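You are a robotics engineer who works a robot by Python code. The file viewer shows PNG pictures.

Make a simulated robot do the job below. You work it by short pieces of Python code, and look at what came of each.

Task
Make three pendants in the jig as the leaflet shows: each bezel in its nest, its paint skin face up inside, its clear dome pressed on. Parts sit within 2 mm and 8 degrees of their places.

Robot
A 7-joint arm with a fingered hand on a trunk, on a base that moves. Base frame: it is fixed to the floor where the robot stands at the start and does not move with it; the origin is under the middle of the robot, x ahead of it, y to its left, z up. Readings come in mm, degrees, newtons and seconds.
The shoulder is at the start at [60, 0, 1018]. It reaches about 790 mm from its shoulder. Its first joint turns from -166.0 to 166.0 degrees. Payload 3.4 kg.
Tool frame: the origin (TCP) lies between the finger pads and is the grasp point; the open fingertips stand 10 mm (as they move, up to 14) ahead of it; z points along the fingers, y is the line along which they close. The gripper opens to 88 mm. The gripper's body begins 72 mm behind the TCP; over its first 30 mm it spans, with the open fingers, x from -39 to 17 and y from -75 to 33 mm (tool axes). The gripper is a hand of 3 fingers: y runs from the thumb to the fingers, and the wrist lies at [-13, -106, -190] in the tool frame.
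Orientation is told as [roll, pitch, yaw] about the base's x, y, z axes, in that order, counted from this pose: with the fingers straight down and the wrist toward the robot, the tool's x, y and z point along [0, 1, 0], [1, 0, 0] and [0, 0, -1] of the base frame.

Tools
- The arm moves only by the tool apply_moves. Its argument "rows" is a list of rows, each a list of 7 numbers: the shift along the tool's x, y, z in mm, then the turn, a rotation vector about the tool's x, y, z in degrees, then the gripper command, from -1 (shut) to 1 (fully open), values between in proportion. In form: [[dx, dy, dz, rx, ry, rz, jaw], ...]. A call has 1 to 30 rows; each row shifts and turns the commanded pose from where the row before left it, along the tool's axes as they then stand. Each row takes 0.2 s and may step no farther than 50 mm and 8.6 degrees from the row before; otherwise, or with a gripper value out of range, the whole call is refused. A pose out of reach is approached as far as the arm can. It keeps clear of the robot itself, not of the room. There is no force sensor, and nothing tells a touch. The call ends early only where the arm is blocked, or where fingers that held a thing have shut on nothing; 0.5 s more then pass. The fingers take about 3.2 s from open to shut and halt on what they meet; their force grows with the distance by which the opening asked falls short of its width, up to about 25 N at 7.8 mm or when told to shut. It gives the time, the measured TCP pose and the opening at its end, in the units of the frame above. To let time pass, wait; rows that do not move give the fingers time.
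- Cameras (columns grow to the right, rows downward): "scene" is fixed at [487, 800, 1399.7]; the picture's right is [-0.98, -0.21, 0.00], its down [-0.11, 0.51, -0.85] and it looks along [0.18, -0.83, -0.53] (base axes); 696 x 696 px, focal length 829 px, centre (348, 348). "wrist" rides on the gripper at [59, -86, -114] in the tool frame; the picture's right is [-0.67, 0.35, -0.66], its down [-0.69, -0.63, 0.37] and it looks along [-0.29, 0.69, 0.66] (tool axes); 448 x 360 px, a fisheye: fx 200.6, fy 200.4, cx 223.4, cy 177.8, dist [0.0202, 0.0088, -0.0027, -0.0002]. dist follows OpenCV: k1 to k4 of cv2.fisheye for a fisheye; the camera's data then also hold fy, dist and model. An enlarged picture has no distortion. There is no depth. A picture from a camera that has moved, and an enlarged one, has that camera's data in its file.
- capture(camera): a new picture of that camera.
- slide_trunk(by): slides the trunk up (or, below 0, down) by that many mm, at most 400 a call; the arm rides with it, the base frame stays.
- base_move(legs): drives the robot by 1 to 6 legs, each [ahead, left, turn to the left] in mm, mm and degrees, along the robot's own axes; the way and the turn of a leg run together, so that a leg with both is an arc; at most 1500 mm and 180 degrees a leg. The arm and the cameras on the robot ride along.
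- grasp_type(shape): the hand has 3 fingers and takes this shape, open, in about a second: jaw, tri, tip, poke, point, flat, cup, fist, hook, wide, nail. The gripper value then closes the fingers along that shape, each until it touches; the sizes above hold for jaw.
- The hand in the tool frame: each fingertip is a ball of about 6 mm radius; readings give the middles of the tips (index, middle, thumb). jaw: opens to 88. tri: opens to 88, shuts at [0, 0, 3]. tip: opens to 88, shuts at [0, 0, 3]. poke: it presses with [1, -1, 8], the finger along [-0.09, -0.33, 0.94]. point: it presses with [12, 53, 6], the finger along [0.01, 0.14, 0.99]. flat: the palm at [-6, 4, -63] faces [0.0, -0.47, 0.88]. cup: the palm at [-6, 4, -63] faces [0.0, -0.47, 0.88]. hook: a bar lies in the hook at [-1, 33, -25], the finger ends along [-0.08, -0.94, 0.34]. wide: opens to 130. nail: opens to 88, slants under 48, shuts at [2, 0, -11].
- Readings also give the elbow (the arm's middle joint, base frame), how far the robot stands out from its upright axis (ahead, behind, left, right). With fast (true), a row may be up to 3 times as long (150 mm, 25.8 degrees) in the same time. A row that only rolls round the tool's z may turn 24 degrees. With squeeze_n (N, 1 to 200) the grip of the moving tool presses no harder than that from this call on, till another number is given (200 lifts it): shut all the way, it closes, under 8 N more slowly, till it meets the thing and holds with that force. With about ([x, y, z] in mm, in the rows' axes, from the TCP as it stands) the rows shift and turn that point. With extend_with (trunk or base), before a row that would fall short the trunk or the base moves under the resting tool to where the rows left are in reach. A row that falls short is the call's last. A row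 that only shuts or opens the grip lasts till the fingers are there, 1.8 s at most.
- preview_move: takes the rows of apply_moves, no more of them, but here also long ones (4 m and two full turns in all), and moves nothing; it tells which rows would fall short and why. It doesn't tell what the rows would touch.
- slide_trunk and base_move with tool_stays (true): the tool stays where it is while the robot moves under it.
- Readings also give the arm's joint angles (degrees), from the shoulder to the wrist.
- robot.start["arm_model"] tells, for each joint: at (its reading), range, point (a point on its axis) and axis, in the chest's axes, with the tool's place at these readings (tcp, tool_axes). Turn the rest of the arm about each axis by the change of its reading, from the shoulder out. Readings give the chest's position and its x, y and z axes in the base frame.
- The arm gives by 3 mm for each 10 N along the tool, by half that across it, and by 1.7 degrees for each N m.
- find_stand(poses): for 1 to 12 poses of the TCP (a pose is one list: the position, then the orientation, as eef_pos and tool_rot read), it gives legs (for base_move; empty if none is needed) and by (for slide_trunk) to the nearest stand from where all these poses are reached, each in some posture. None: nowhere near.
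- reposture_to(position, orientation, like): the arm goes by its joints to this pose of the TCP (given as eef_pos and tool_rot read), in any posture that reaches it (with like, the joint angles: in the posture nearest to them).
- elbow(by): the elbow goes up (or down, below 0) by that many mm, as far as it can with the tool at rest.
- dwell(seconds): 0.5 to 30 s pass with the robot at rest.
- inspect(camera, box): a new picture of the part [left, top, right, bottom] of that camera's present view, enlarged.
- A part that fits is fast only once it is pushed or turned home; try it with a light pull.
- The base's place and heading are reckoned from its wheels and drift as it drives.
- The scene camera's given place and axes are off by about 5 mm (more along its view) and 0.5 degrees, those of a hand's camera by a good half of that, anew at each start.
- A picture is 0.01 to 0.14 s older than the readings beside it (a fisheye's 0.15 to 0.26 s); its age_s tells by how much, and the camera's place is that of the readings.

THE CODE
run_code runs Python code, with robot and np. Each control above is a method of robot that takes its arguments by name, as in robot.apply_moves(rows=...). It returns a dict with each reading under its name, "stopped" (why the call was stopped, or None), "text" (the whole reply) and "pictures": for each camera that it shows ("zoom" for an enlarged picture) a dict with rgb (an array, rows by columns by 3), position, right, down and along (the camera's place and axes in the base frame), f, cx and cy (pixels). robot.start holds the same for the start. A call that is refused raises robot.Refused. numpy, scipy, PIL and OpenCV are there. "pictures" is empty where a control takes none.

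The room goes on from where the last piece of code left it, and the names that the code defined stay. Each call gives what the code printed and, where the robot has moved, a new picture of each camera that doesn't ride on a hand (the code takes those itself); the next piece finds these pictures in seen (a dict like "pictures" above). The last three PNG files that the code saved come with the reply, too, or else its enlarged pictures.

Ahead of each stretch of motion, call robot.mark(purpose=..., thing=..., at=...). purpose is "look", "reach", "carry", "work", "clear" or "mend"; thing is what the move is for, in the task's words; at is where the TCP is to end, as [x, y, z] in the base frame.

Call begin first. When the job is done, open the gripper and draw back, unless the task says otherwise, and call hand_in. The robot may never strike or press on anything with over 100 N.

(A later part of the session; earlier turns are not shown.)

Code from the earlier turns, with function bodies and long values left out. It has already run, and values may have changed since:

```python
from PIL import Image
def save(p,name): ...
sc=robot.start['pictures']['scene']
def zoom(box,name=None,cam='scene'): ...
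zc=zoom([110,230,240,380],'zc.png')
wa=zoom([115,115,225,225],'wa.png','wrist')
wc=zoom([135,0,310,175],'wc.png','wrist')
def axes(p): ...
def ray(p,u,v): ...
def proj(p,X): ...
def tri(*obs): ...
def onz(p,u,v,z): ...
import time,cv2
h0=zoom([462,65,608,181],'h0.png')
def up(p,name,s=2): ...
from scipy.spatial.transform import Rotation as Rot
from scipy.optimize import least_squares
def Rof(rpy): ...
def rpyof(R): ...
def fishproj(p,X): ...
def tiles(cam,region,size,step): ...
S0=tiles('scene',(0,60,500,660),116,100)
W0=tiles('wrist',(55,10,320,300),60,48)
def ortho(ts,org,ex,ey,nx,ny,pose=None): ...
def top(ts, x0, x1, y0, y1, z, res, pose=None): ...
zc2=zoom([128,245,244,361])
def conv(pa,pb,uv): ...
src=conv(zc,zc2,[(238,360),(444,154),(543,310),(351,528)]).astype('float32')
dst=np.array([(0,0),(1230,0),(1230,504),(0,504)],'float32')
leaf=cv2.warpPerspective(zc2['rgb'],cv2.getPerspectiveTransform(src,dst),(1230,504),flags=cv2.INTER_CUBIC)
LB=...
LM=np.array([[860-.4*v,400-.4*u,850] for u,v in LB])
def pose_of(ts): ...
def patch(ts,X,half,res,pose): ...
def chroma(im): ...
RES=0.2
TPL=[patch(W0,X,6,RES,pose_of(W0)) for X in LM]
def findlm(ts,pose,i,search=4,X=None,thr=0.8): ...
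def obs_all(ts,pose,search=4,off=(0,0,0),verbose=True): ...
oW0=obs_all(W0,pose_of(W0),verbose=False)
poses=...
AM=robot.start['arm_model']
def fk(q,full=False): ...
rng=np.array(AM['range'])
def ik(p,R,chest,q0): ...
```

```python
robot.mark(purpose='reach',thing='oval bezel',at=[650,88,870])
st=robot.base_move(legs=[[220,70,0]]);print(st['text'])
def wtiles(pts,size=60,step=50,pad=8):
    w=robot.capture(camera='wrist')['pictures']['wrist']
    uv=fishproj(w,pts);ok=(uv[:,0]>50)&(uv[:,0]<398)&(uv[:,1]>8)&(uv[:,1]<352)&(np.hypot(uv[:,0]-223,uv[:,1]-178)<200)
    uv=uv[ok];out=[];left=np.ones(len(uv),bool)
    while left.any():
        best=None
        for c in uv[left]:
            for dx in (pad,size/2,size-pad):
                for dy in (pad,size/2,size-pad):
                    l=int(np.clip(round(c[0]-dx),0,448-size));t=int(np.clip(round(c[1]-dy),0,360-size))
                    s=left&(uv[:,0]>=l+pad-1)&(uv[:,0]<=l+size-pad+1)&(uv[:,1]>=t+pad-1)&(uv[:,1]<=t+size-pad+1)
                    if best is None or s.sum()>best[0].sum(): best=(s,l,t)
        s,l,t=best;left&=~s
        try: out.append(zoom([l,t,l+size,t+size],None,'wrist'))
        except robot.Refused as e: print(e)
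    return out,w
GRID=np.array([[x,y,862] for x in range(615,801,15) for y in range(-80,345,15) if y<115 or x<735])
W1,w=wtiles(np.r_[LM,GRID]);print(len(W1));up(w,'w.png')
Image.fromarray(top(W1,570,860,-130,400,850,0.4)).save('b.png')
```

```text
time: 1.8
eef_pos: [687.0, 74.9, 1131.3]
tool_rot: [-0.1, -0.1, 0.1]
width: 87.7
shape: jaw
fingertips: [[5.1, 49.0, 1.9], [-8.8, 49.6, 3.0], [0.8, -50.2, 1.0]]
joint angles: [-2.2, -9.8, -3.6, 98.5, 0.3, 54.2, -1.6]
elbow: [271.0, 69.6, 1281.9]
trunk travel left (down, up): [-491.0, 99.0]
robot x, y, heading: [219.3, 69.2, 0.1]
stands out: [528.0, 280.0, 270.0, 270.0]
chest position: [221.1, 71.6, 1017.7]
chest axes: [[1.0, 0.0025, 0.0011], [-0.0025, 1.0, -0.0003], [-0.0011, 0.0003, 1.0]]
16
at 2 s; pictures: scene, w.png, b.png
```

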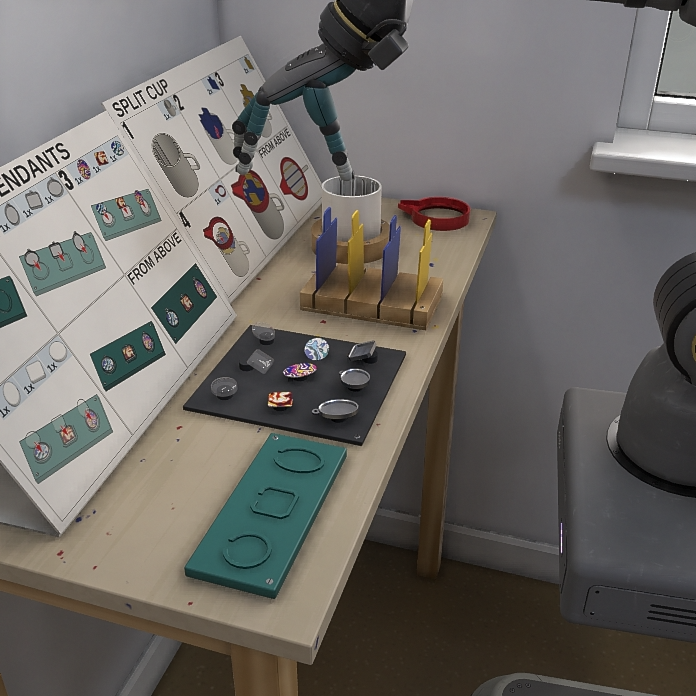

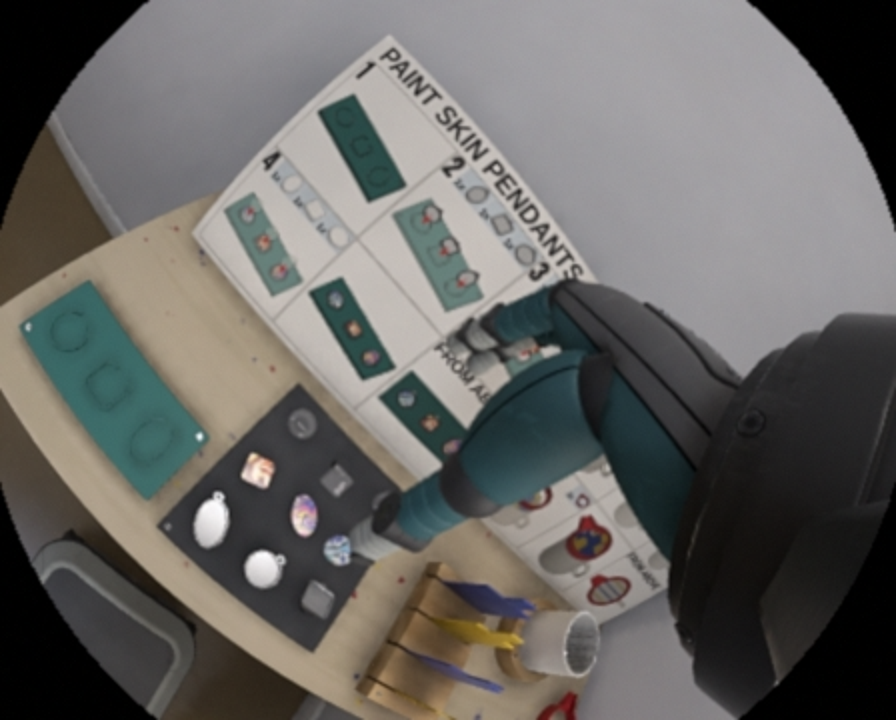

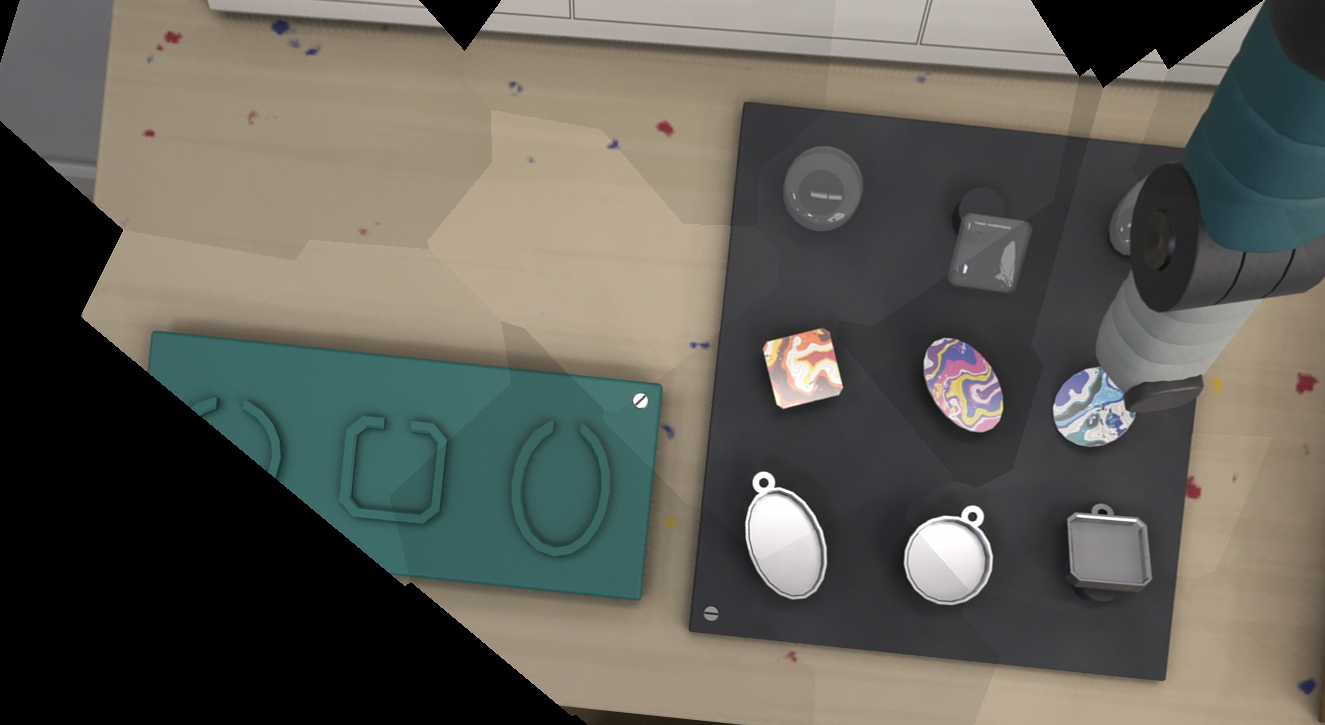

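```python
for b in ([5,135,65,195],[10,175,70,235],[0,110,60,170]):
    try: W1.append(zoom(b,None,'wrist'))
    except robot.Refused as e: print(e)
def szoom(X,size=116,name=None):
    u,v=proj(sc,X)[0];l=int(np.clip(round(u-size/2),0,696-size));t=int(np.clip(round(v-size/2),0,696-size))
    return zoom([l,t,l+size,t+size],name)
VIEWS=[dict(ts=W0,st=robot.start,obs=oW0,hand=h0),dict(ts=W1,st=st,obs=obs_all(W1,pose_of(W1)),hand=szoom(np.array(st['eef_pos'])+[0,0,20],130))]
def jw(width): return float(np.clip(width/44.-1,-1,1))
def mkrows(p0,Rs,poses,jaws):
    rows=[];p=np.array(p0,float);R=Rs
    for (pn,Rn),j in zip(poses,jaws):
        rows.append([*map(float,R.T@(pn-p)),*map(float,np.degrees(Rot.from_matrix(R.T@Rn).as_rotvec())),float(j)]);p,R=pn,Rn
    return rows
def bez(C,t):
    C=[np.array(c,float) for c in C]
    while len(C)>1: C=[a*(1-t)+b*t for a,b in zip(C[:-1],C[1:])]
    return C[0]
def slerp(Ra,Rb,t): return Ra@Rot.from_rotvec(Rot.from_matrix(Ra.T@Rb).as_rotvec()*t).as_matrix()
def sm(t): t=np.clip(t,0,1);return t*t*(3-2*t)
def plan(C,Ra,Rb,vmax=35,wmax=8,nmin=3,rot=(0,1),ease=0.7):
    for n in range(nmin,31):
        ts=np.arange(1,n+1)/n;ss=ease*sm(ts)+(1-ease)*ts
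        P=[(bez(C,s),slerp(Ra,Rb,np.clip((s-rot[0])/(rot[1]-rot[0]),0,1))) for s in ss]
        r=np.array(mkrows(C[0],Ra,P,[0]*n))
        if np.linalg.norm(r[:,:3],axis=1).max()<=vmax and np.linalg.norm(r[:,3:6],axis=1).max()<=wmax: return P
    raise Exception('too long')
def show(s): print({k:s[k] for k in ('stopped','time','eef_pos','tool_rot','width','fingertips','joint angles')})
p0=np.array(st['eef_pos']);Ra=Rof(st['tool_rot'])
P=plan([p0,[668,82,1010]],Ra,Rof([0,0,55]),ease=0.4)
rows=mkrows(p0,Ra,P,np.linspace(1,jw(62),len(P)+1)[1:])
print(len(rows),robot.preview_move(rows=rows)['text'])
st=robot.apply_moves(rows=rows);show(st)
W2,w=wtiles(np.r_[LM,GRID]);print(len(W2));up(w,'w.png')
Image.fromarray(top(W2,570,860,-130,400,850,0.4)).save('b.png')
VIEWS.append(dict(ts=W2,st=st,obs=obs_all(W2,pose_of(W2)),hand=szoom(np.array(st['eef_pos'])+[0,0,20])))
```

```text
0 0.99 [-1.    1.95] | 1 0.99 [-1.11  1.75] | 2 0.97 [-1.14  1.73] | 3 0.99 [-1.15  1.86] | 4 0.95 [-1.29  1.55] | 5 0.99 [-1.42  1.57] | 6 1.0 [-1.44  1.69] | 7 0.92 [-1.28  1.41] | 8 0.97 [-1.34  1.47] | 9 0.99 [-1.24  1.55] | 10 0.99 [-1.36  1.5 ] | 11 0.97 [-1.13  1.51] | 12 0.97 [-1.49  1.73] | 13 1.0 [-1.49  1.94] | 14 0.97 [-1.2   2.21] | 15 0.98 [-1.16  1.74] | 16 0.95 [-1.58  0.98] | 17 1.0 [-1.17  1.43] | 18 0.97 [-1.41  1.69] | 19 0.98 [-1.55  1.73] | 21 1.0 [-0.77  2.5 ] | 9 every row is in reach
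fingertips at the last pose, as now bent (base frame): [[693.0, 125.0, 1009.0], [705.0, 118.0, 1008.0], [640.0, 41.0, 1010.0]]
{'stopped': None, 'time': 4.2, 'eef_pos': [668.0, 82.0, 1011.2], 'tool_rot': [-0.1, -0.2, 55.2], 'width': 60.6, 'fingertips': [[5.6, 37.3, 2.8], [-8.2, 37.3, 2.8], [0.1, -36.5, 2.1]], 'joint angles': [-5.8, 2.1, -20.5, 108.6, 40.9, 61.6, -87.3]}
20
0 0.99 [-1.69  3.44] | 1 0.99 [-1.81  3.27] | 2 0.97 [-1.72  3.22] | 3 0.99 [-1.61  3.29] | 5 0.99 [-1.42  2.61] | 6 1.0 [-1.44  2.65] | 7 0.91 [-1.31  2.52] | 8 0.97 [-1.45  2.77] | 9 0.99 [-1.44  2.9 ] | 10 0.98 [-0.98  2.34] | 11 0.97 [-0.54  1.67] | 12 0.96 [-1.62  3.28] | 15 0.97 [-1.6  3.1] | 16 0.99 [-0.93  2.11] | 17 1.0 [-0.76  1.85] | 18 0.98 [-0.34  2.51] | 19 1.0 [-0.64  2.93] | 20 0.99 [-1.15  3.47] |
at 4 s; pictures: scene, w.png, b.png
```

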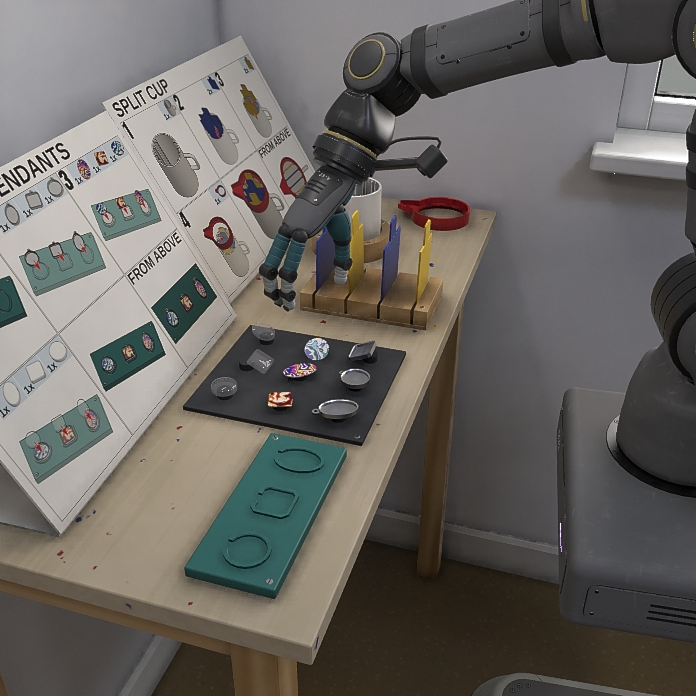

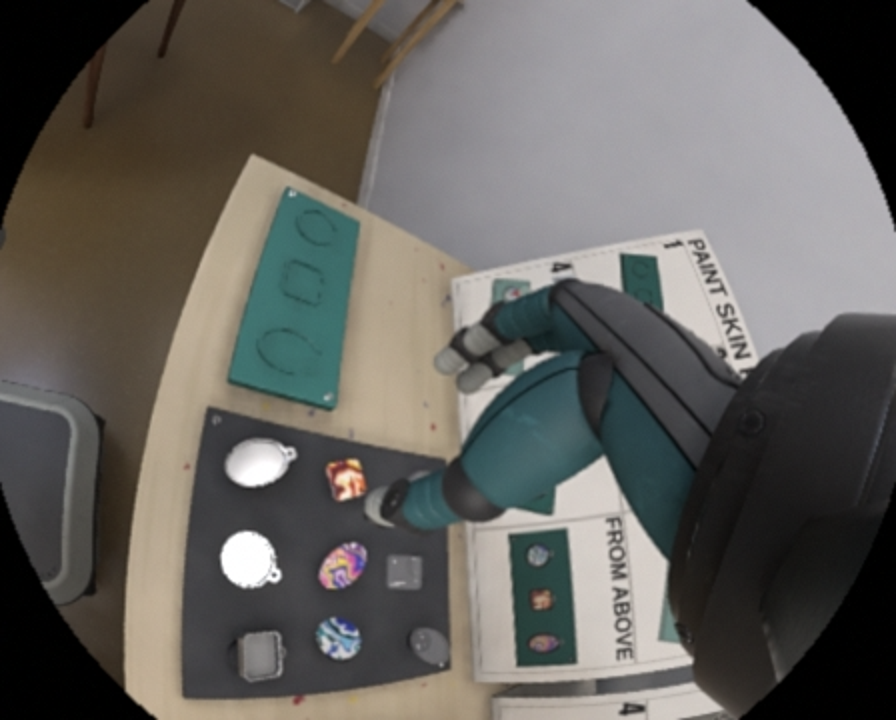

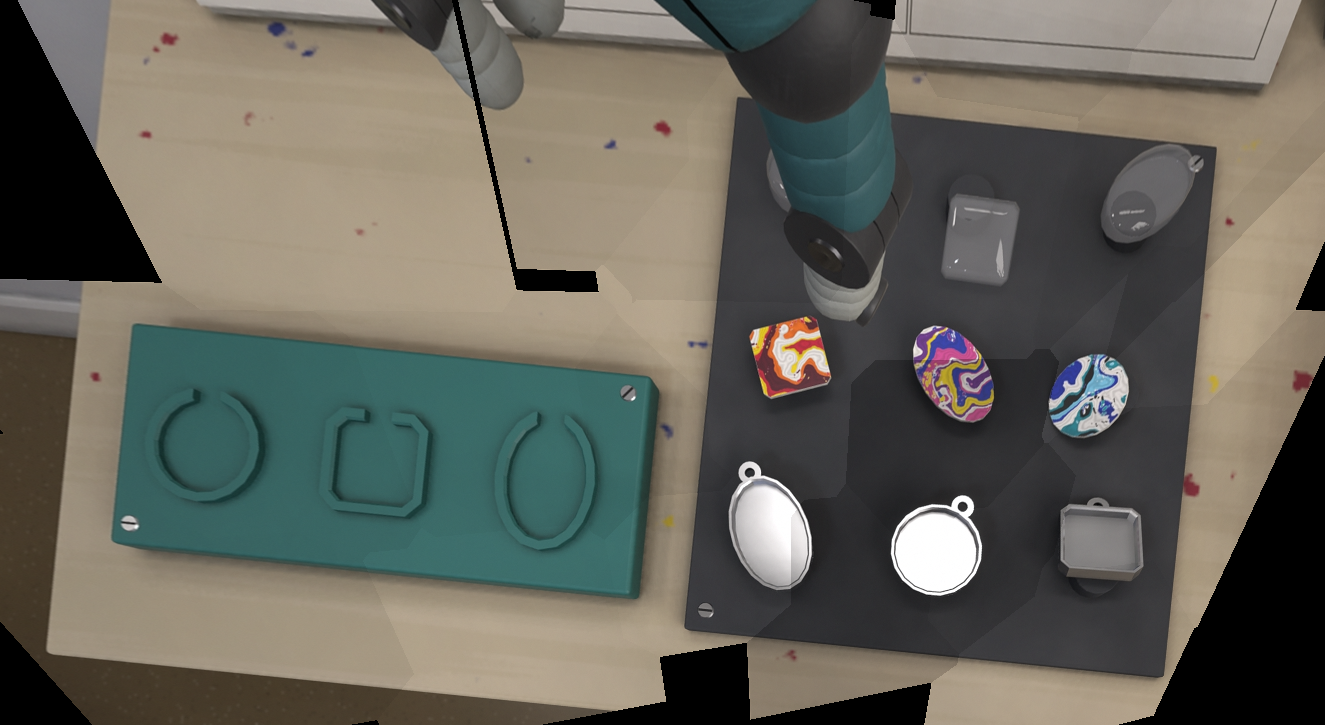

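```python
CMD=P[-1]
def do(P,jaws,**kw):
    global CMD,st
    if np.isscalar(jaws): jaws=[jaws]*len(P)
    rows=mkrows(CMD[0],CMD[1],P,jaws)
    pv=robot.preview_move(rows=rows)['text']
    if not pv.startswith('every row is in reach'): raise Exception(pv)
    st=robot.apply_moves(rows=rows,**kw);CMD=P[-1];show(st);print('cmd',CMD[0],rpyof(CMD[1]))
    if st['stopped']: print(st['text'])
    return st
P=plan([CMD[0],[650,87,950],[646,87,905]],CMD[1],Rof([0,0,109]),ease=0.5)
do(P,np.linspace(jw(62),jw(44),len(P)+1)[1:])
W3,w=wtiles(np.r_[LM,GRID]);print(len(W3));up(w,'w.png')
Image.fromarray(top(W3,570,860,-130,400,850,0.4)).save('b.png')
VIEWS.append(dict(ts=W3,st=st,obs=obs_all(W3,pose_of(W3),6),hand=szoom(np.array(st['eef_pos'])+[0,0,0],116,'c.png')))
```

```text
{'stopped': None, 'time': 6.6, 'eef_pos': [646.6, 87.6, 905.5], 'tool_rot': [0.0, -0.2, 108.8], 'width': 43.8, 'fingertips': [[5.1, 27.6, 3.4], [-9.2, 28.2, 3.3], [0.3, -29.0, 2.2]], 'joint angles': [-0.7, 25.7, -14.6, 98.8, 37.4, 81.4, -136.6]}
cmd [646.  87. 905.] [  0.   0. 109.]
25
1 0.99 [-3.69  0.6 ] | 2 0.97 [-3.61  0.58] | 4 0.96 [-3.73  0.47] | 5 0.99 [-3.42  0.73] | 6 1.0 [-3.54  0.81] | 7 0.91 [-3.37  0.39] | 17 0.99 [-1.69  0.21] |
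at 7 s; pictures: scene, w.png, b.png, c.png
```

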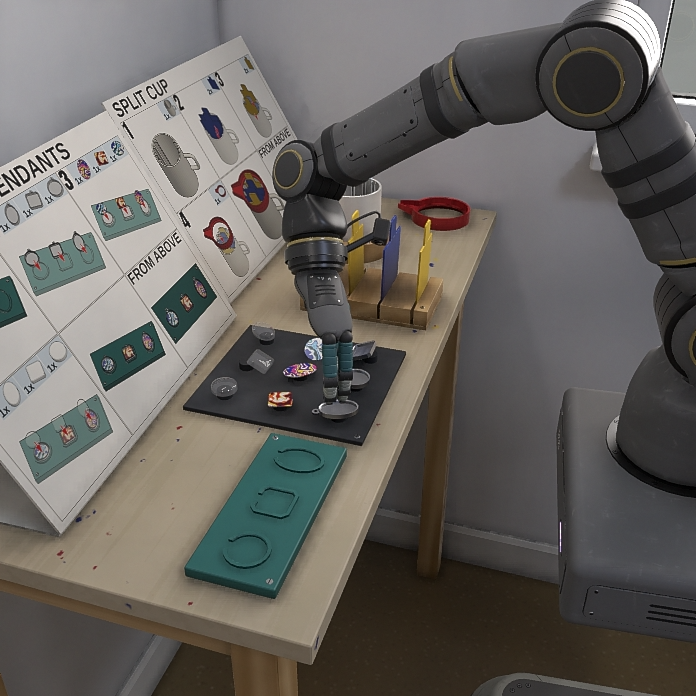

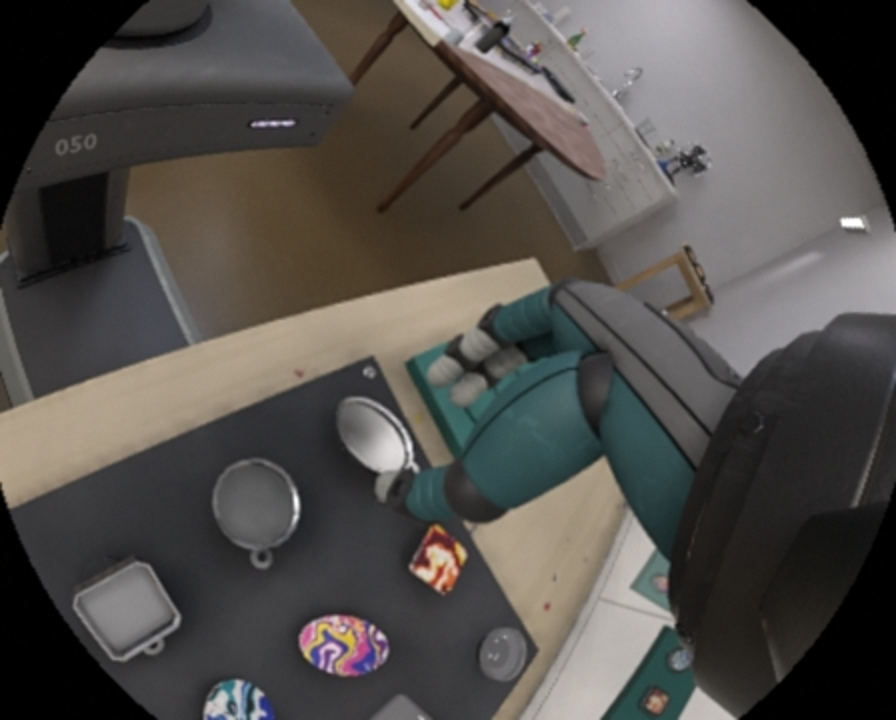

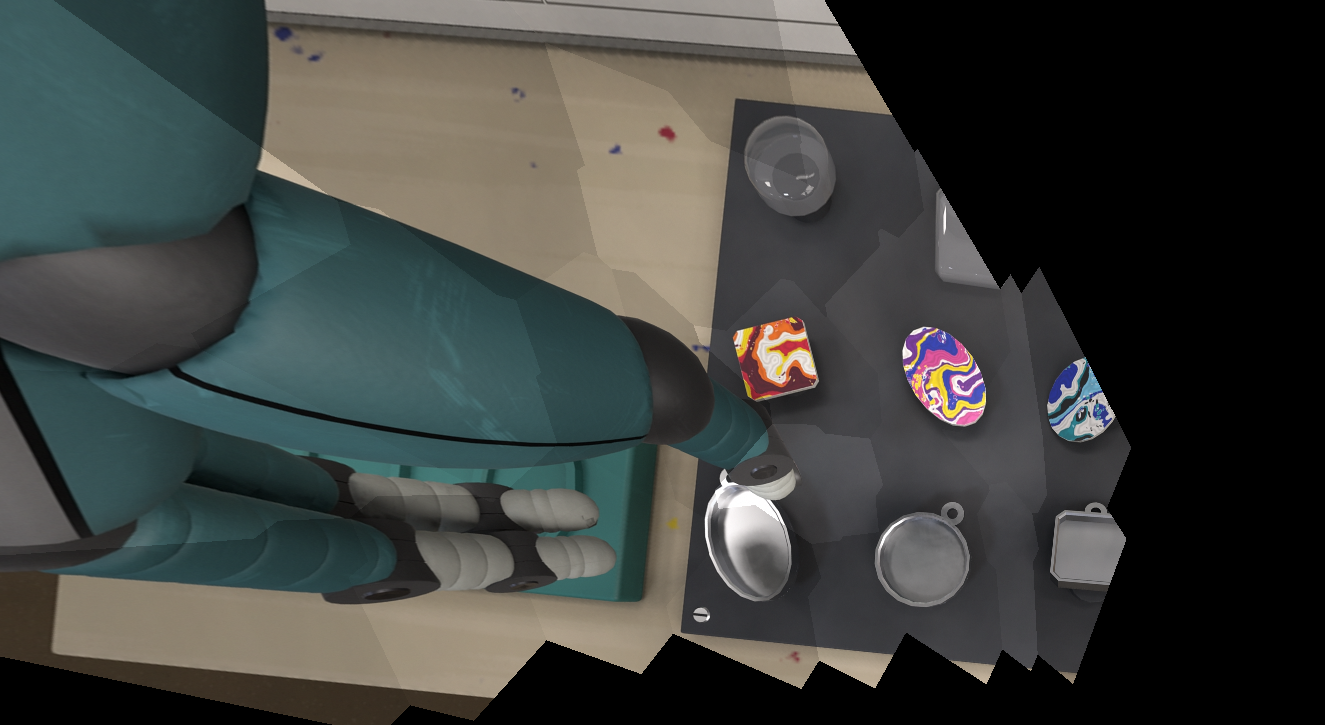

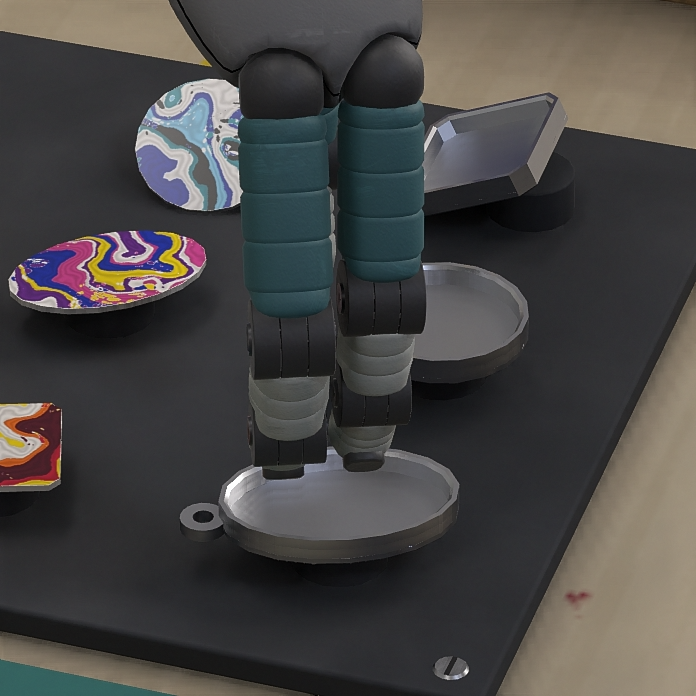

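```python
NT=len(LM)
# extra landmarks on flat skins (own height)
EX=np.array([[712,82,865],[712,22,865],[699,17,865]],float)
LM=np.r_[LM[:NT],EX];TPL=TPL[:NT]+[patch(W2,X,6,RES,pose_of(W2)) for X in EX]
for V in VIEWS: V['obs']=obs_all(V['ts'],pose_of(V['ts']),5,verbose=False)
r=findlm(W3,pose_of(W3),11,2.5);print(r and r[1:])
if r: VIEWS[3]['obs'][11]=r[0]
oS=obs_all(S0,pose_of(S0),4,(8,-4,0),False)
print([sorted(V['obs']) for V in VIEWS],sorted(oS))
def adj(pose,d):
    return (pose[0]+pose[1]@d[:3],pose[1]@Rot.from_rotvec(np.radians(d[3:6])).as_matrix())
def adjw(pose,d,c):
    R=Rot.from_rotvec(np.radians(d[3:6])).as_matrix();return (c+R@(pose[0]-c)+d[:3],R@pose[1])
def unpack(x):
    ds=x[:6];dh=x[6:12];zt=x[12];zs=x[13];n=len(VIEWS);dv=x[14:14+6*n].reshape(n,6);L=np.c_[x[14+6*n:].reshape(-1,2),np.r_[[zt]*NT,[zs]*(len(LM)-NT)]]
    return ds,dh,dv,L
def resid(x,det=False):
    ds,dh,dv,L=unpack(x);out=[ds/[5,5,8,.5,.5,.5],dh/[3,3,4,.3,.3,.3]];dd=[]
    cams=[(adj(pose_of(S0),ds),oS)]
    for k,V in enumerate(VIEWS):
        out.append(dv[k]/([3,3,.3,.1,.1,.4] if k==0 else [.3,.3,.3,.1,.1,.1]))
        cams.append((adj(adjw(pose_of(V['ts']),dv[k],np.array(V['st']['eef_pos'])),dh),V['obs']))
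    for (o,A),obs in cams:
        ids=list(obs);d=np.array([obs[i] for i in ids])@A.T
        Pp=o+d*((L[ids,2]-o[2])/d[:,2])[:,None];e=(Pp-L[ids])[:,:2];dd.append(e);out.append(e.ravel()/0.1)
    if det: return dd
    return np.concatenate(out)
x0=np.r_[np.zeros(12),850,865,np.zeros(6*len(VIEWS)),LM[:,:2].ravel()]
s=least_squares(resid,x0,loss='soft_l1',f_scale=2)
ds,dh,dv,L=unpack(s.x);sd=np.sqrt(np.diag(np.linalg.inv(s.jac.T@s.jac)))
print('ds',ds,sd[:6]);print('dh',dh,sd[6:12]);print(dv);print(s.x[12:14],sd[12:14],sd[-6:]);print([np.sqrt((e**2).mean()).round(3) for e in resid(s.x,True)]);print((L-LM)[[0,6,11,13,22]])
```

```text
None
[[0, 1, 2, 3, 4, 5, 6, 7, 8, 9, 10, 11, 12, 13, 14, 15, 16, 17, 18, 19, 20, 21, 22, 23, 24], [0, 1, 2, 3, 4, 5, 6, 7, 8, 9, 10, 11, 12, 13, 14, 15, 16, 17, 18, 19, 21, 22, 23, 24], [0, 1, 2, 3, 5, 6, 7, 8, 9, 10, 11, 12, 15, 16, 17, 18, 19, 20, 22, 23, 24], [1, 2, 4, 5, 6, 7, 17, 22, 23, 24]] [0, 1, 2, 3, 4, 5, 6, 7, 8, 9, 10, 11, 12, 13, 14, 15, 19, 21, 22, 23, 24]
ds [ 4.44  0.51 -6.42 -0.29  0.25 -0.11] [2.91 2.51 2.17 0.03 0.19 0.12]
dh [-0.54 -1.13  0.25 -0.17 -0.15 -0.07] [1.91 1.16 1.93 0.15 0.1  0.15]
[[-2.24 -0.23  0.02  0.08 -0.06  0.19]
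 [ 0.54  0.07 -0.02 -0.08  0.16  0.13]
 [-1.11 -0.52 -0.25 -0.03 -0.07 -0.12]
 [ 0.17  0.38  0.25 -0.    0.09 -0.02]]
[847.69 864.01] [2.93 2.93] [0.38 0.41 0.42 0.41 0.42 0.39]
[np.float64(0.035), np.float64(0.063), np.float64(0.083), np.float64(0.059), np.float64(0.044)]
[[-2.63  3.01 -2.31]
 [-2.26  2.4  -2.31]
 [-2.34  1.63 -2.31]
 [-1.72  1.36 -2.31]
 [-1.86 -0.43 -0.99]]
at 7 s; pictures: none, as the robot has not moved
```

```python
for V in VIEWS:
    R=Rof(V['st']['tool_rot']);p=np.array(V['st']['eef_pos']);o,A=pose_of(V['ts'])
    print(R.T@(o-p),np.degrees(Rot.from_matrix(R.T@A).as_rotvec()))
def virt(ts,pose,X,half,n=600,upv=(0,0,1)):
    # virtual pinhole picture looking at X, covering +-half mm there
    o=pose[0];z=np.array(X,float)-o;D=np.linalg.norm(z);z/=D;r=np.cross(z,upv);r/=np.linalg.norm(r);d=np.cross(z,r)
    res=2*half/n
    im=ortho(ts,np.array(X)-(r+d)*(half-res/2),r*res,d*res,n,n,pose)
    return dict(rgb=im,position=o,right=r,down=d,along=z,f=D/res,cx=n/2,cy=n/2)
def draw(p,lines,col=(0,255,0),im=None):
    im=p['rgb'].copy() if im is None else im
    for Ln in lines:
        uv=proj(p,Ln)-0.5;cv2.polylines(im,[np.round(uv*16).astype('int32')],False,col,1,cv2.LINE_AA,4)
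    return im
def ball(p,C,r=6):
    z=C-p['position'];z=z/np.linalg.norm(z);a=np.cross(z,[0.01,0,1]);a/=np.linalg.norm(a);b=np.cross(z,a);t=np.linspace(0,2*np.pi,40)[:,None]
    return C+r*(np.cos(t)*a+np.sin(t)*b)
def tips(s): return np.array(s['eef_pos'])+np.array(s['fingertips'])@Rof(s['tool_rot']).T
def sheet(ims,name,cols=3):
    ims=list(ims)
    while len(ims)%cols: ims.append(np.zeros_like(ims[0]))
    Image.fromarray(np.vstack([np.hstack(ims[i:i+cols]) for i in range(0,len(ims),cols)])).save(name)
SP=adj(pose_of(S0),ds)
ims=[]
for V in VIEWS:
    T=tips(V['st']);p=virt([V['hand']],SP,np.array(V['st']['eef_pos'])+[0,0,15],62,700);ims.append(draw(p,[ball(p,c) for c in T]))
sheet(ims,'a.png',2)
ims=[]
for V in [VIEWS[0],VIEWS[2],VIEWS[3]]:
    T=tips(V['st'])
    for C in (T[:2].mean(0),T[2]):
        p=virt(V['ts'],adj(pose_of(V['ts']),dh),C,20,450);ims.append(draw(p,[ball(p,c) for c in T]))
sheet(ims[0::2]+ims[1::2],'b.png',3)
```

```text
[  58.9  -85.  -115.5] [-41.67  46.73 130.76]
[  59.05  -85.1  -113.95] [-41.48  46.86 130.89]
[  58.05  -85.75 -114.2 ] [-41.65  46.73 130.87]
[  59.53  -85.72 -113.4 ] [-41.62  46.73 130.77]
at 7 s; pictures: a.png, b.png
```

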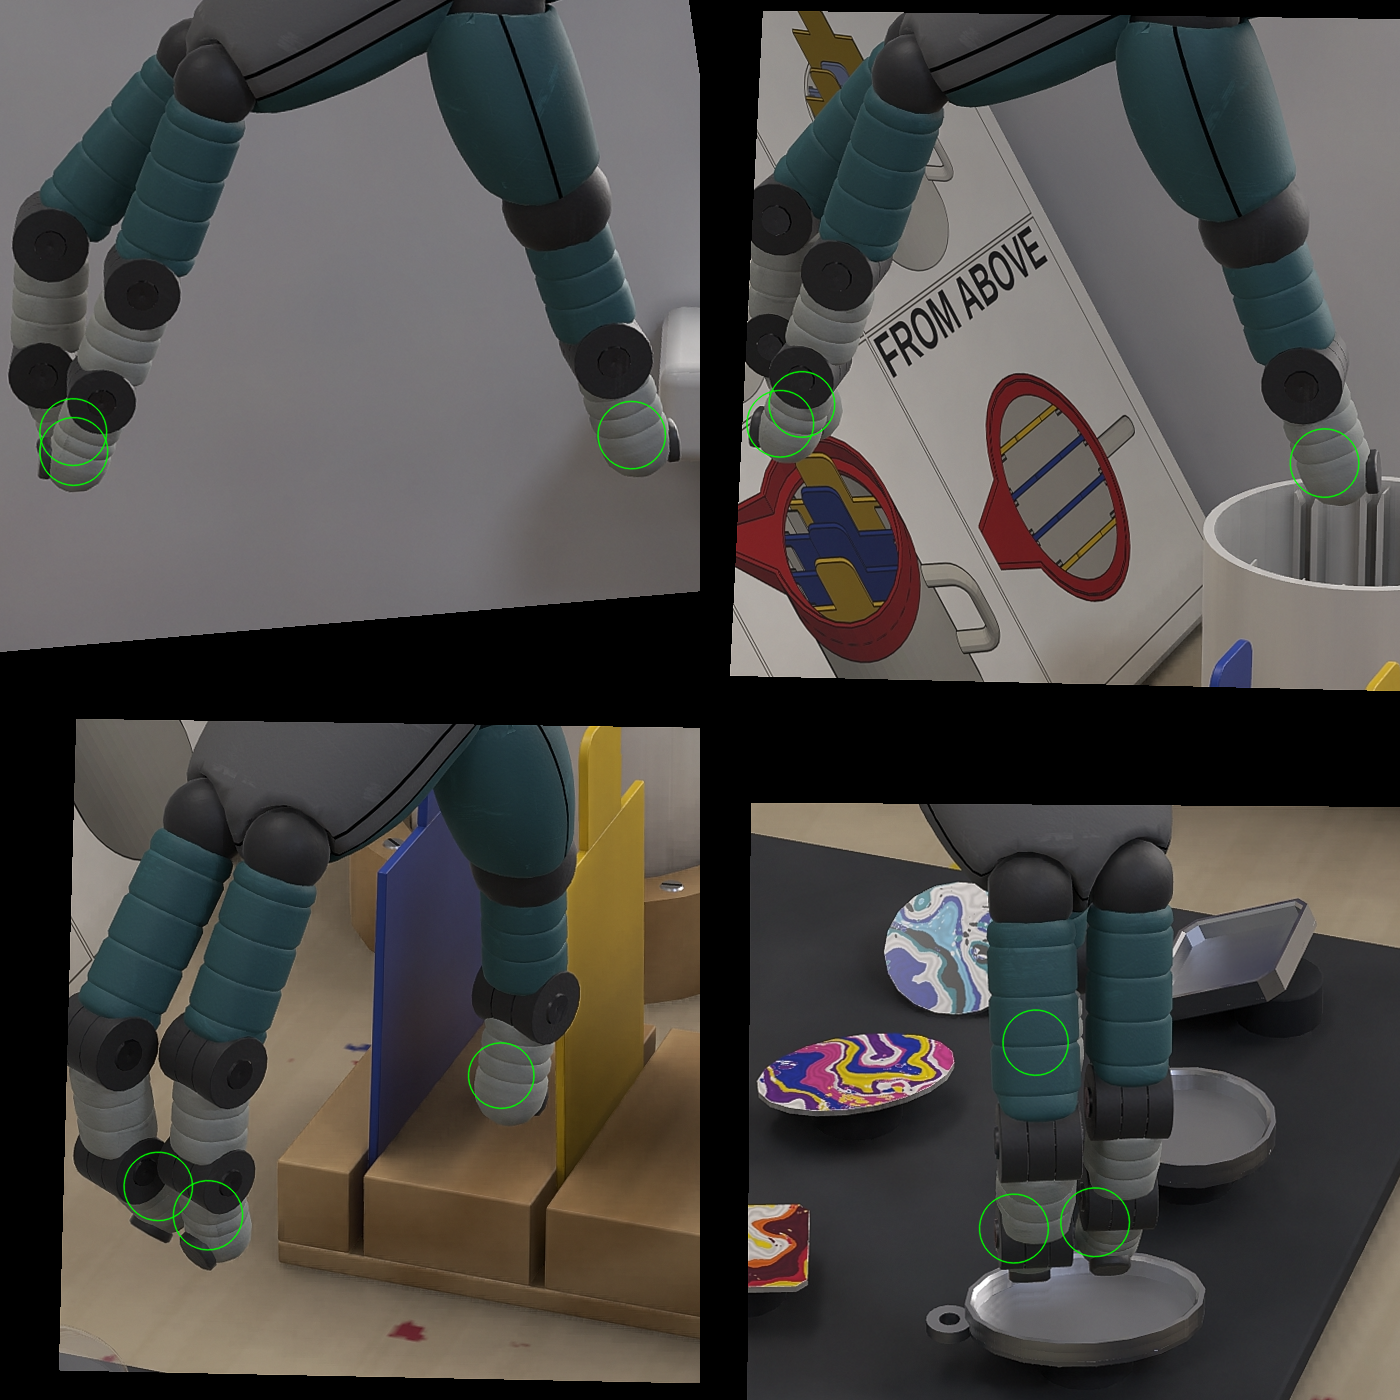

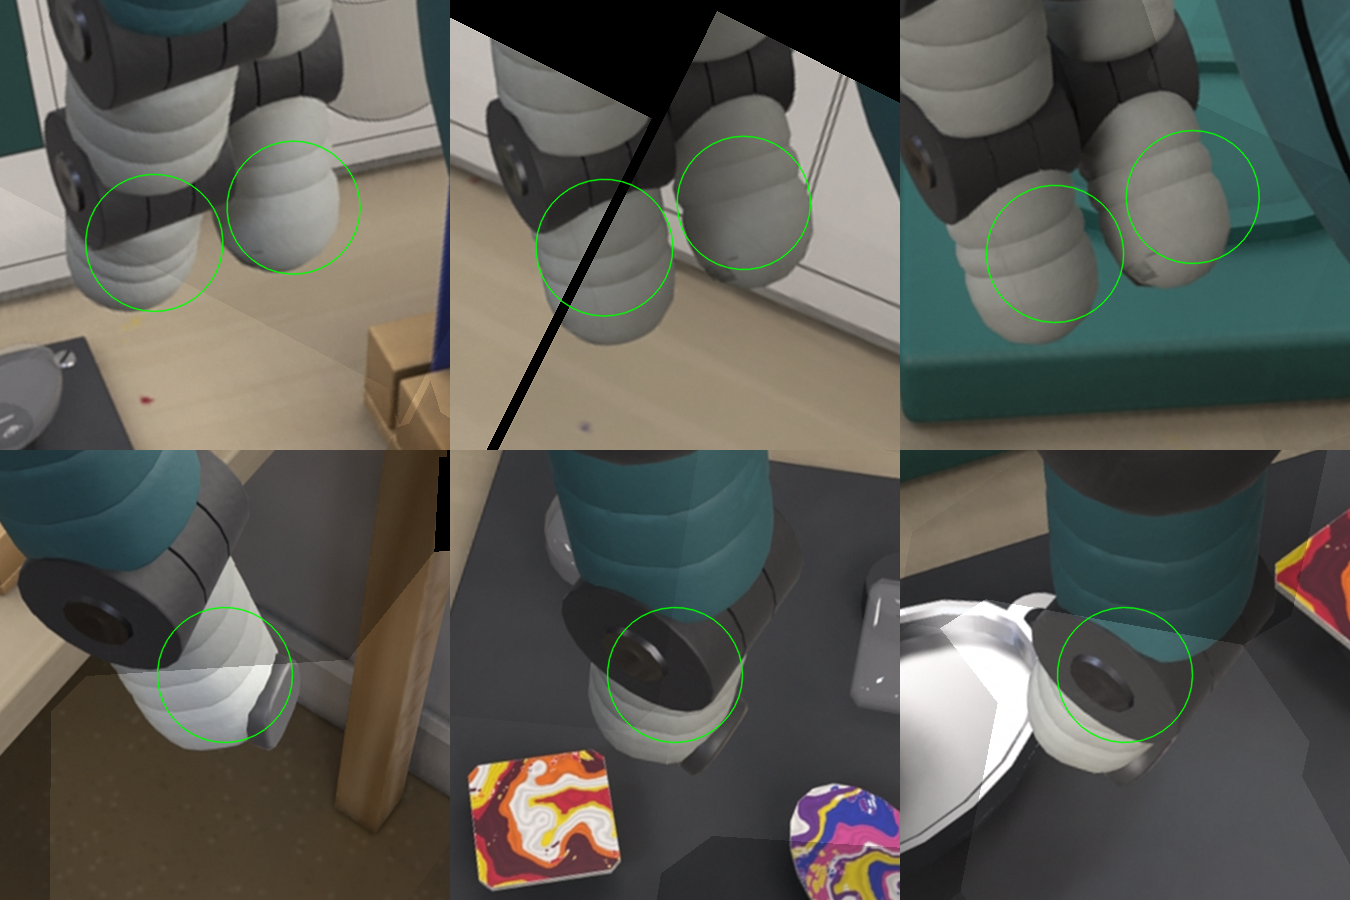

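```python
def camray(p,pose,u,v): return pose[1].T@ray(p,u,v)[1]
FT=[] # view, cam, finger, ray
for k,off,pts in [(0,(0,0),{0:(77,460),2:(634,442)}),(1,(700,0),{0:(786,430),2:(1335,470)}),(2,(0,700),{0:(220,1235),2:(509,1091)})]:
    V=VIEWS[k];p=virt([V['hand']],SP,np.array(V['st']['eef_pos'])+[0,0,15],62,700)
    for f,(u,v) in pts.items(): FT.append((k,'s',f,camray(p,SP,u-off[0],v-off[1])))
for k,ox,pts in [(0,0,[(133,248),(278,210),(211,677)]),(2,450,[(611,282),(751,226),(662,690)]),(3,900,[(1034,280),(1167,225),(1103,698)])]:
    V=VIEWS[k];T=tips(V['st']);po=adj(pose_of(V['ts']),dh)
    for f,(u,v) in enumerate(pts):
        p=virt(V['ts'][:1],po,T[:2].mean(0) if f<2 else T[2],20,450);FT.append((k,'w',f,camray(p,po,u-ox,v-(450 if f==2 else 0))))
VIEWS[2]['cmd']=(np.array([668,82,1010.]),Rof([0,0,55]));VIEWS[3]['cmd']=CMD
CN=(np.array([58.9,-85.6,-114.1]),Rot.from_rotvec(np.radians([-41.605,46.76,130.82])).as_matrix())
def comp(a,b): return (a[0]+a[1]@b[0],a[1]@b[1])
def inv(a): return (-a[1].T@a[0],a[1].T)
def pdiff(a,b): return np.r_[a[0]-b[0],np.degrees(Rot.from_matrix(a[1]@b[1].T).as_rotvec())]
def rd(s): return (np.array(s['eef_pos'],float),Rof(s['tool_rot']))
def toolpose(V,d): T=rd(V['st']);return adjw(T,d,T[0])
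def lmres(cam,obs,L):
    o,A=cam;ids=list(obs)
    if not ids: return np.zeros((0,2))
    d=np.array([obs[i] for i in ids])@A.T
    return (o+d*((L[ids,2]-o[2])/d[:,2])[:,None]-L[ids])[:,:2]
def resid(x,det=False):
    db=x[-3:];ds,dh,dv,L=unpack(x[:-3]);out=[ds/[5,5,8,.5,.5,.5],dh/[3,3,4,.3,.3,.3],db/[3,3,.4]];dd=[];ff=[]
    sp=adj(pose_of(S0),ds);cams=[(sp,oS)];TP=[];HE=adj(CN,dh)
    for k,V in enumerate(VIEWS):
        T=toolpose(V,dv[k]);out.append(dv[k]/[.5,.5,.5,.1,.1,.1]);out.append(pdiff(comp(T,CN),pose_of(V['ts']))/[.5,.5,.5,.1,.1,.1])
        if k==0: T=adjw(T,np.r_[db[:2],0,0,0,db[2]],np.zeros(3))
        TP.append(T);cams.append((comp(T,HE),V['obs']))
    for c,obs in cams:
        e=lmres(c,obs,L);dd.append(e);out.append(e.ravel()/0.08)
    for k,c,f,d in FT:
        o,A=sp if c=='s' else cams[k+1][0];X=TP[k][0]+TP[k][1]@np.array(VIEWS[k]['st']['fingertips'][f]);D=A@d
        e=(X-o)-D*((X-o)@D);ff.append(e);out.append(e/0.5)
    if det: return dd,ff,TP
    return np.concatenate(out)
def BA():
    global ds,dh,dv,LM,SP,HE,ZT
    x0=np.r_[np.zeros(12),850,865,np.zeros(6*len(VIEWS)),LM[:,:2].ravel(),0,0,0]
    s=least_squares(resid,x0,loss='soft_l1',f_scale=2)
    ds,dh,dv,L=unpack(s.x[:-3]);sd=np.sqrt(np.diag(np.linalg.inv(s.jac.T@s.jac)))
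    dd,ff,TP=resid(s.x,True)
    print('ds',ds,sd[:6]);print('dh',dh,sd[6:12]);print(dv);print('z',s.x[12:14],sd[12:14],'base',s.x[-3:]);print([float(np.sqrt((e**2).mean()).round(3)) for e in dd if len(e)]);print(np.array(ff).T)
    LM=L;SP=adj(pose_of(S0),ds);HE=adj(CN,dh);ZT=s.x[12]
    for V,T in zip(VIEWS,TP):
        V['T']=T;V['pose']=comp(T,HE)
        if 'cmd' in V: print('true-cmd',pdiff(T,V['cmd']))
BA()
for V in VIEWS: V['obs']=obs_all(V['ts'],V['pose'],1.6,verbose=False)
oS=obs_all(S0,SP,1.6,verbose=False);print([len(V['obs']) for V in VIEWS])
BA();print(HE[0])
```

```text
ds [ 1.06 -2.29 -5.86 -0.31  0.43 -0.  ] [2.24 0.46 1.71 0.02 0.15 0.09]
dh [ 1.24 -1.48 -0.92 -0.3  -0.04  0.08] [0.22 0.38 0.39 0.12 0.07 0.12]
[[ 0.35  0.03  1.18  0.03 -0.05  0.01]
 [ 1.61  0.72 -0.42  0.07  0.08  0.15]
 [-0.41 -1.   -0.12 -0.06 -0.09 -0.16]
 [-0.56 -0.2  -0.15 -0.02  0.03  0.02]]
z [850.54 866.82] [0.53 0.51] base [-0.89 -0.97  0.22]
[0.042, 0.062, 0.089, 0.059, 0.046]
[[-0.67 -0.95  2.18  2.77  1.01  0.35 -0.21 -0.12 -0.36  0.52 -0.1   0.33  0.36  0.73  0.7 ]
 [-0.08  0.06  1.43  1.14 -0.29 -0.2  -0.59 -0.04  0.07  0.95  0.82 -1.29 -0.28 -0.2  -0.73]
 [ 0.17  0.08 -1.79 -1.52  1.01  0.51  0.03 -0.11 -0.14  1.04  0.32  0.14 -0.25 -0.05 -0.23]]
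true-cmd [-0.41 -1.    1.08  0.05 -0.29  0.04]
true-cmd [ 0.04  0.4   0.35  0.17  0.1  -0.18]
[25, 24, 22, 11]
ds [ 1.12 -2.32 -5.75 -0.31  0.43 -0.  ] [2.23 0.45 1.69 0.02 0.15 0.09]
dh [ 1.22 -1.45 -0.9  -0.3  -0.04  0.08] [0.22 0.37 0.39 0.12 0.07 0.11]
[[ 0.34  0.03  1.17  0.04 -0.05  0.01]
 [ 1.55  0.71 -0.42  0.08  0.08  0.14]
 [-0.43 -1.   -0.1  -0.06 -0.09 -0.16]
 [-0.53 -0.19 -0.17 -0.02  0.03  0.02]]
z [850.58 866.86] [0.52 0.5 ] base [-0.84 -0.97  0.22]
[0.042, 0.062, 0.085, 0.056, 0.046]
[[-0.65 -0.95  2.14  2.71  1.    0.33 -0.2  -0.11 -0.36  0.52 -0.1   0.33  0.35  0.72  0.69]
 [-0.08  0.06  1.42  1.13 -0.29 -0.2  -0.59 -0.04  0.07  0.96  0.83 -1.28 -0.27 -0.19 -0.72]
 [ 0.16  0.07 -1.8  -1.53  1.    0.51  0.04 -0.1  -0.14  1.05  0.32  0.14 -0.24 -0.05 -0.23]]
true-cmd [-0.43 -1.    1.1   0.04 -0.29  0.04]
true-cmd [ 0.07  0.41  0.33  0.17  0.09 -0.18]
[  59.33  -84.88 -116.02]
at 7 s; pictures: none, as the robot has not moved
```

```python
s2=robot.dwell(seconds=0.5);show(s2)
W3b,w=wtiles(np.r_[LM,tips(s2)])
print(pose_of(W3b)[0],pose_of(W3)[0])
o=obs_all(W3b,VIEWS[3]['pose'],1.6)
```

```text
{'stopped': None, 'time': 7.1, 'eef_pos': [645.0, 87.7, 906.0], 'tool_rot': [0.0, -0.1, 108.8], 'width': 43.8, 'fingertips': [[5.1, 27.6, 3.4], [-9.2, 28.2, 3.3], [0.3, -29.0, 2.2]], 'joint angles': [-0.8, 25.7, -14.6, 98.9, 37.5, 81.3, -136.5]}
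[ 618.3  -12.8 1019.7] [ 618.   -13.1 1018.6]
1 0.99 [0.96 0.31] | 2 0.97 [0.93 0.24] | 4 0.97 [ 0.74 -0.01] | 5 0.99 [ 0.5  -0.12] | 6 1.0 [ 0.45 -0.23] | 7 0.92 [ 0.65 -0.05] | 11 0.87 [ 0.1  -0.19] | 17 0.99 [ 0.3  -0.09] | 22 0.99 [ 0.31 -0.27] | 23 1.0 [ 0.36 -0.36] | 24 0.99 [ 0.36 -0.35] |
at 7 s; pictures: scene, 172_zoom.png, 173_zoom.png, 174_zoom.png
```

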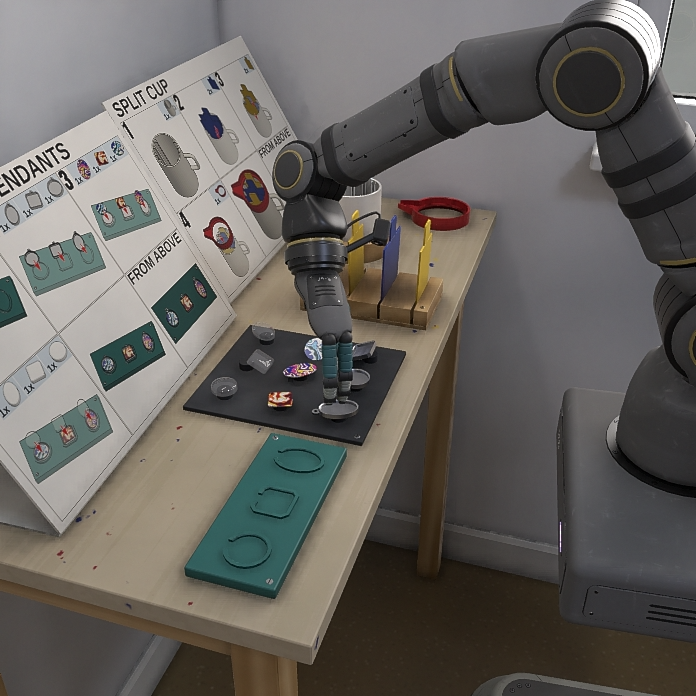

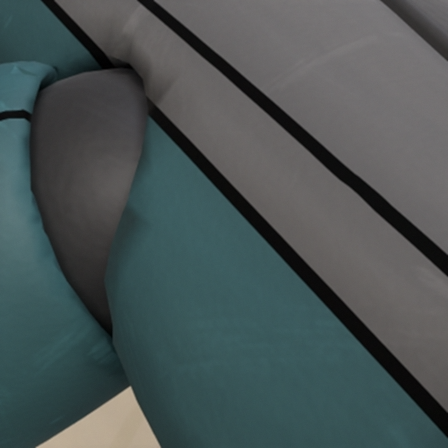

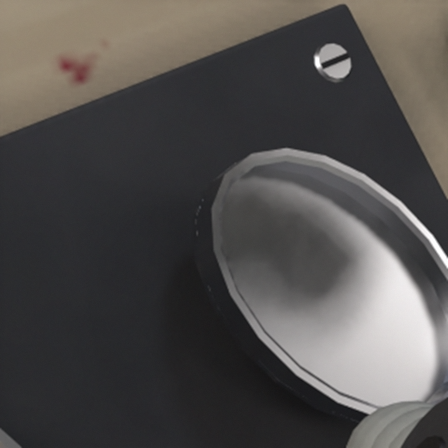

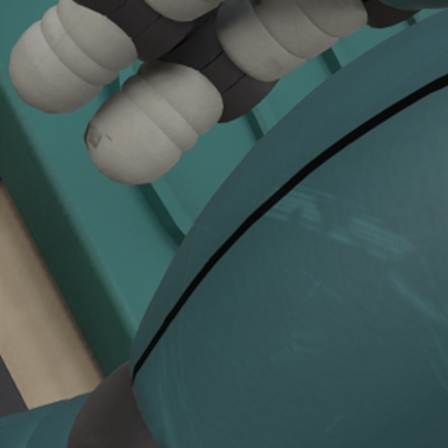

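```python
VIEWS.append(dict(ts=W3b,st=s2,obs=o,cmd=CMD));VIEWS[4]['obs'].pop(11)
FT=[f for f in FT if f[0]!=1]
for V,k in zip(VIEWS,[1,4,1.6,1.3,1]): V['k']=k
def resid(x,det=False):
    db=x[-3:];ds,dh,dv,L=unpack(x[:-3]);out=[ds/[5,5,8,.5,.5,.5],dh/[3,3,4,.3,.3,.3],db/[3,3,.4]];dd=[];ff=[]
    sp=adj(pose_of(S0),ds);cams=[(sp,oS)];TP=[];HE=adj(CN,dh)
    for k,V in enumerate(VIEWS):
        sg=np.array([.5,.5,.5,.1,.1,.1])*V.get('k',1)
        T=toolpose(V,dv[k]);out.append(dv[k]/sg);out.append(pdiff(comp(T,CN),pose_of(V['ts']))/sg)
        if 'cmd' in V: out.append(pdiff(T,V['cmd'])/sg/1.2)
        if k==0: T=adjw(T,np.r_[db[:2],0,0,0,db[2]],np.zeros(3))
        TP.append(T);cams.append((comp(T,HE),V['obs']))
    for c,obs in cams:
        e=lmres(c,obs,L);dd.append(e);out.append(e.ravel()/0.08)
    for k,c,f,d in FT:
        o,A=sp if c=='s' else cams[k+1][0];X=TP[k][0]+TP[k][1]@np.array(VIEWS[k]['st']['fingertips'][f]);D=A@d
        e=(X-o)-D*((X-o)@D);ff.append(e);out.append(e/0.6)
    if det: return dd,ff,TP
    return np.concatenate(out)
BA();print(HE[0])
def cams0(): return [(S0,SP)]+[(V['ts'],V['pose']) for V in VIEWS[:4]]
ims=[]
for X in ([646,87,871],[638,21,871],[638,-42,865]):
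    for k in (0,2,4): ts,po=cams0()[k];ims.append(virt(ts,po,X,30,460,(1,0,0))['rgb'])
sheet(ims,'a.png')
```

```text
ds [ 2.88 -2.66 -2.62 -0.29  0.29 -0.1 ] [2.31 0.47 1.91 0.02 0.15 0.1 ]
dh [ 1.62 -0.72 -1.04 -0.16 -0.09  0.02] [0.25 0.4  0.43 0.12 0.07 0.12]
[[ 0.3  -0.02  0.86 -0.01  0.02  0.02]
 [ 2.99  0.67 -0.87  0.05  0.26  0.16]
 [ 0.04 -0.87 -0.23 -0.12 -0.06 -0.14]
 [-0.5  -0.35 -0.03 -0.04  0.01  0.06]
 [ 0.79 -0.08 -0.68 -0.03  0.03  0.09]]
z [851.3  867.52] [0.48 0.46] base [ 0.92 -1.45  0.23]
[0.035, 0.062, 0.077, 0.054, 0.048, 0.037]
[[-0.02 -0.68  1.3   0.35 -0.1  -0.01 -0.13  0.28 -0.32  0.06 -0.06  0.32  0.17]
 [ 0.02  0.1   0.07  0.02 -0.24  0.3   0.58  1.27  1.14 -0.82 -0.27 -0.18 -0.67]
 [-0.05 -0.11  0.53  0.1  -0.01 -0.17 -0.33  1.    0.24 -0.01 -0.29 -0.13 -0.36]]
true-cmd [ 0.04 -0.87  0.97 -0.01 -0.26  0.06]
true-cmd [ 0.1   0.25  0.47  0.15  0.08 -0.14]
true-cmd [-0.21  0.62  0.32  0.07  0.06 -0.11]
[  58.61  -85.3  -116.1 ]
at 7 s; pictures: a.png
```

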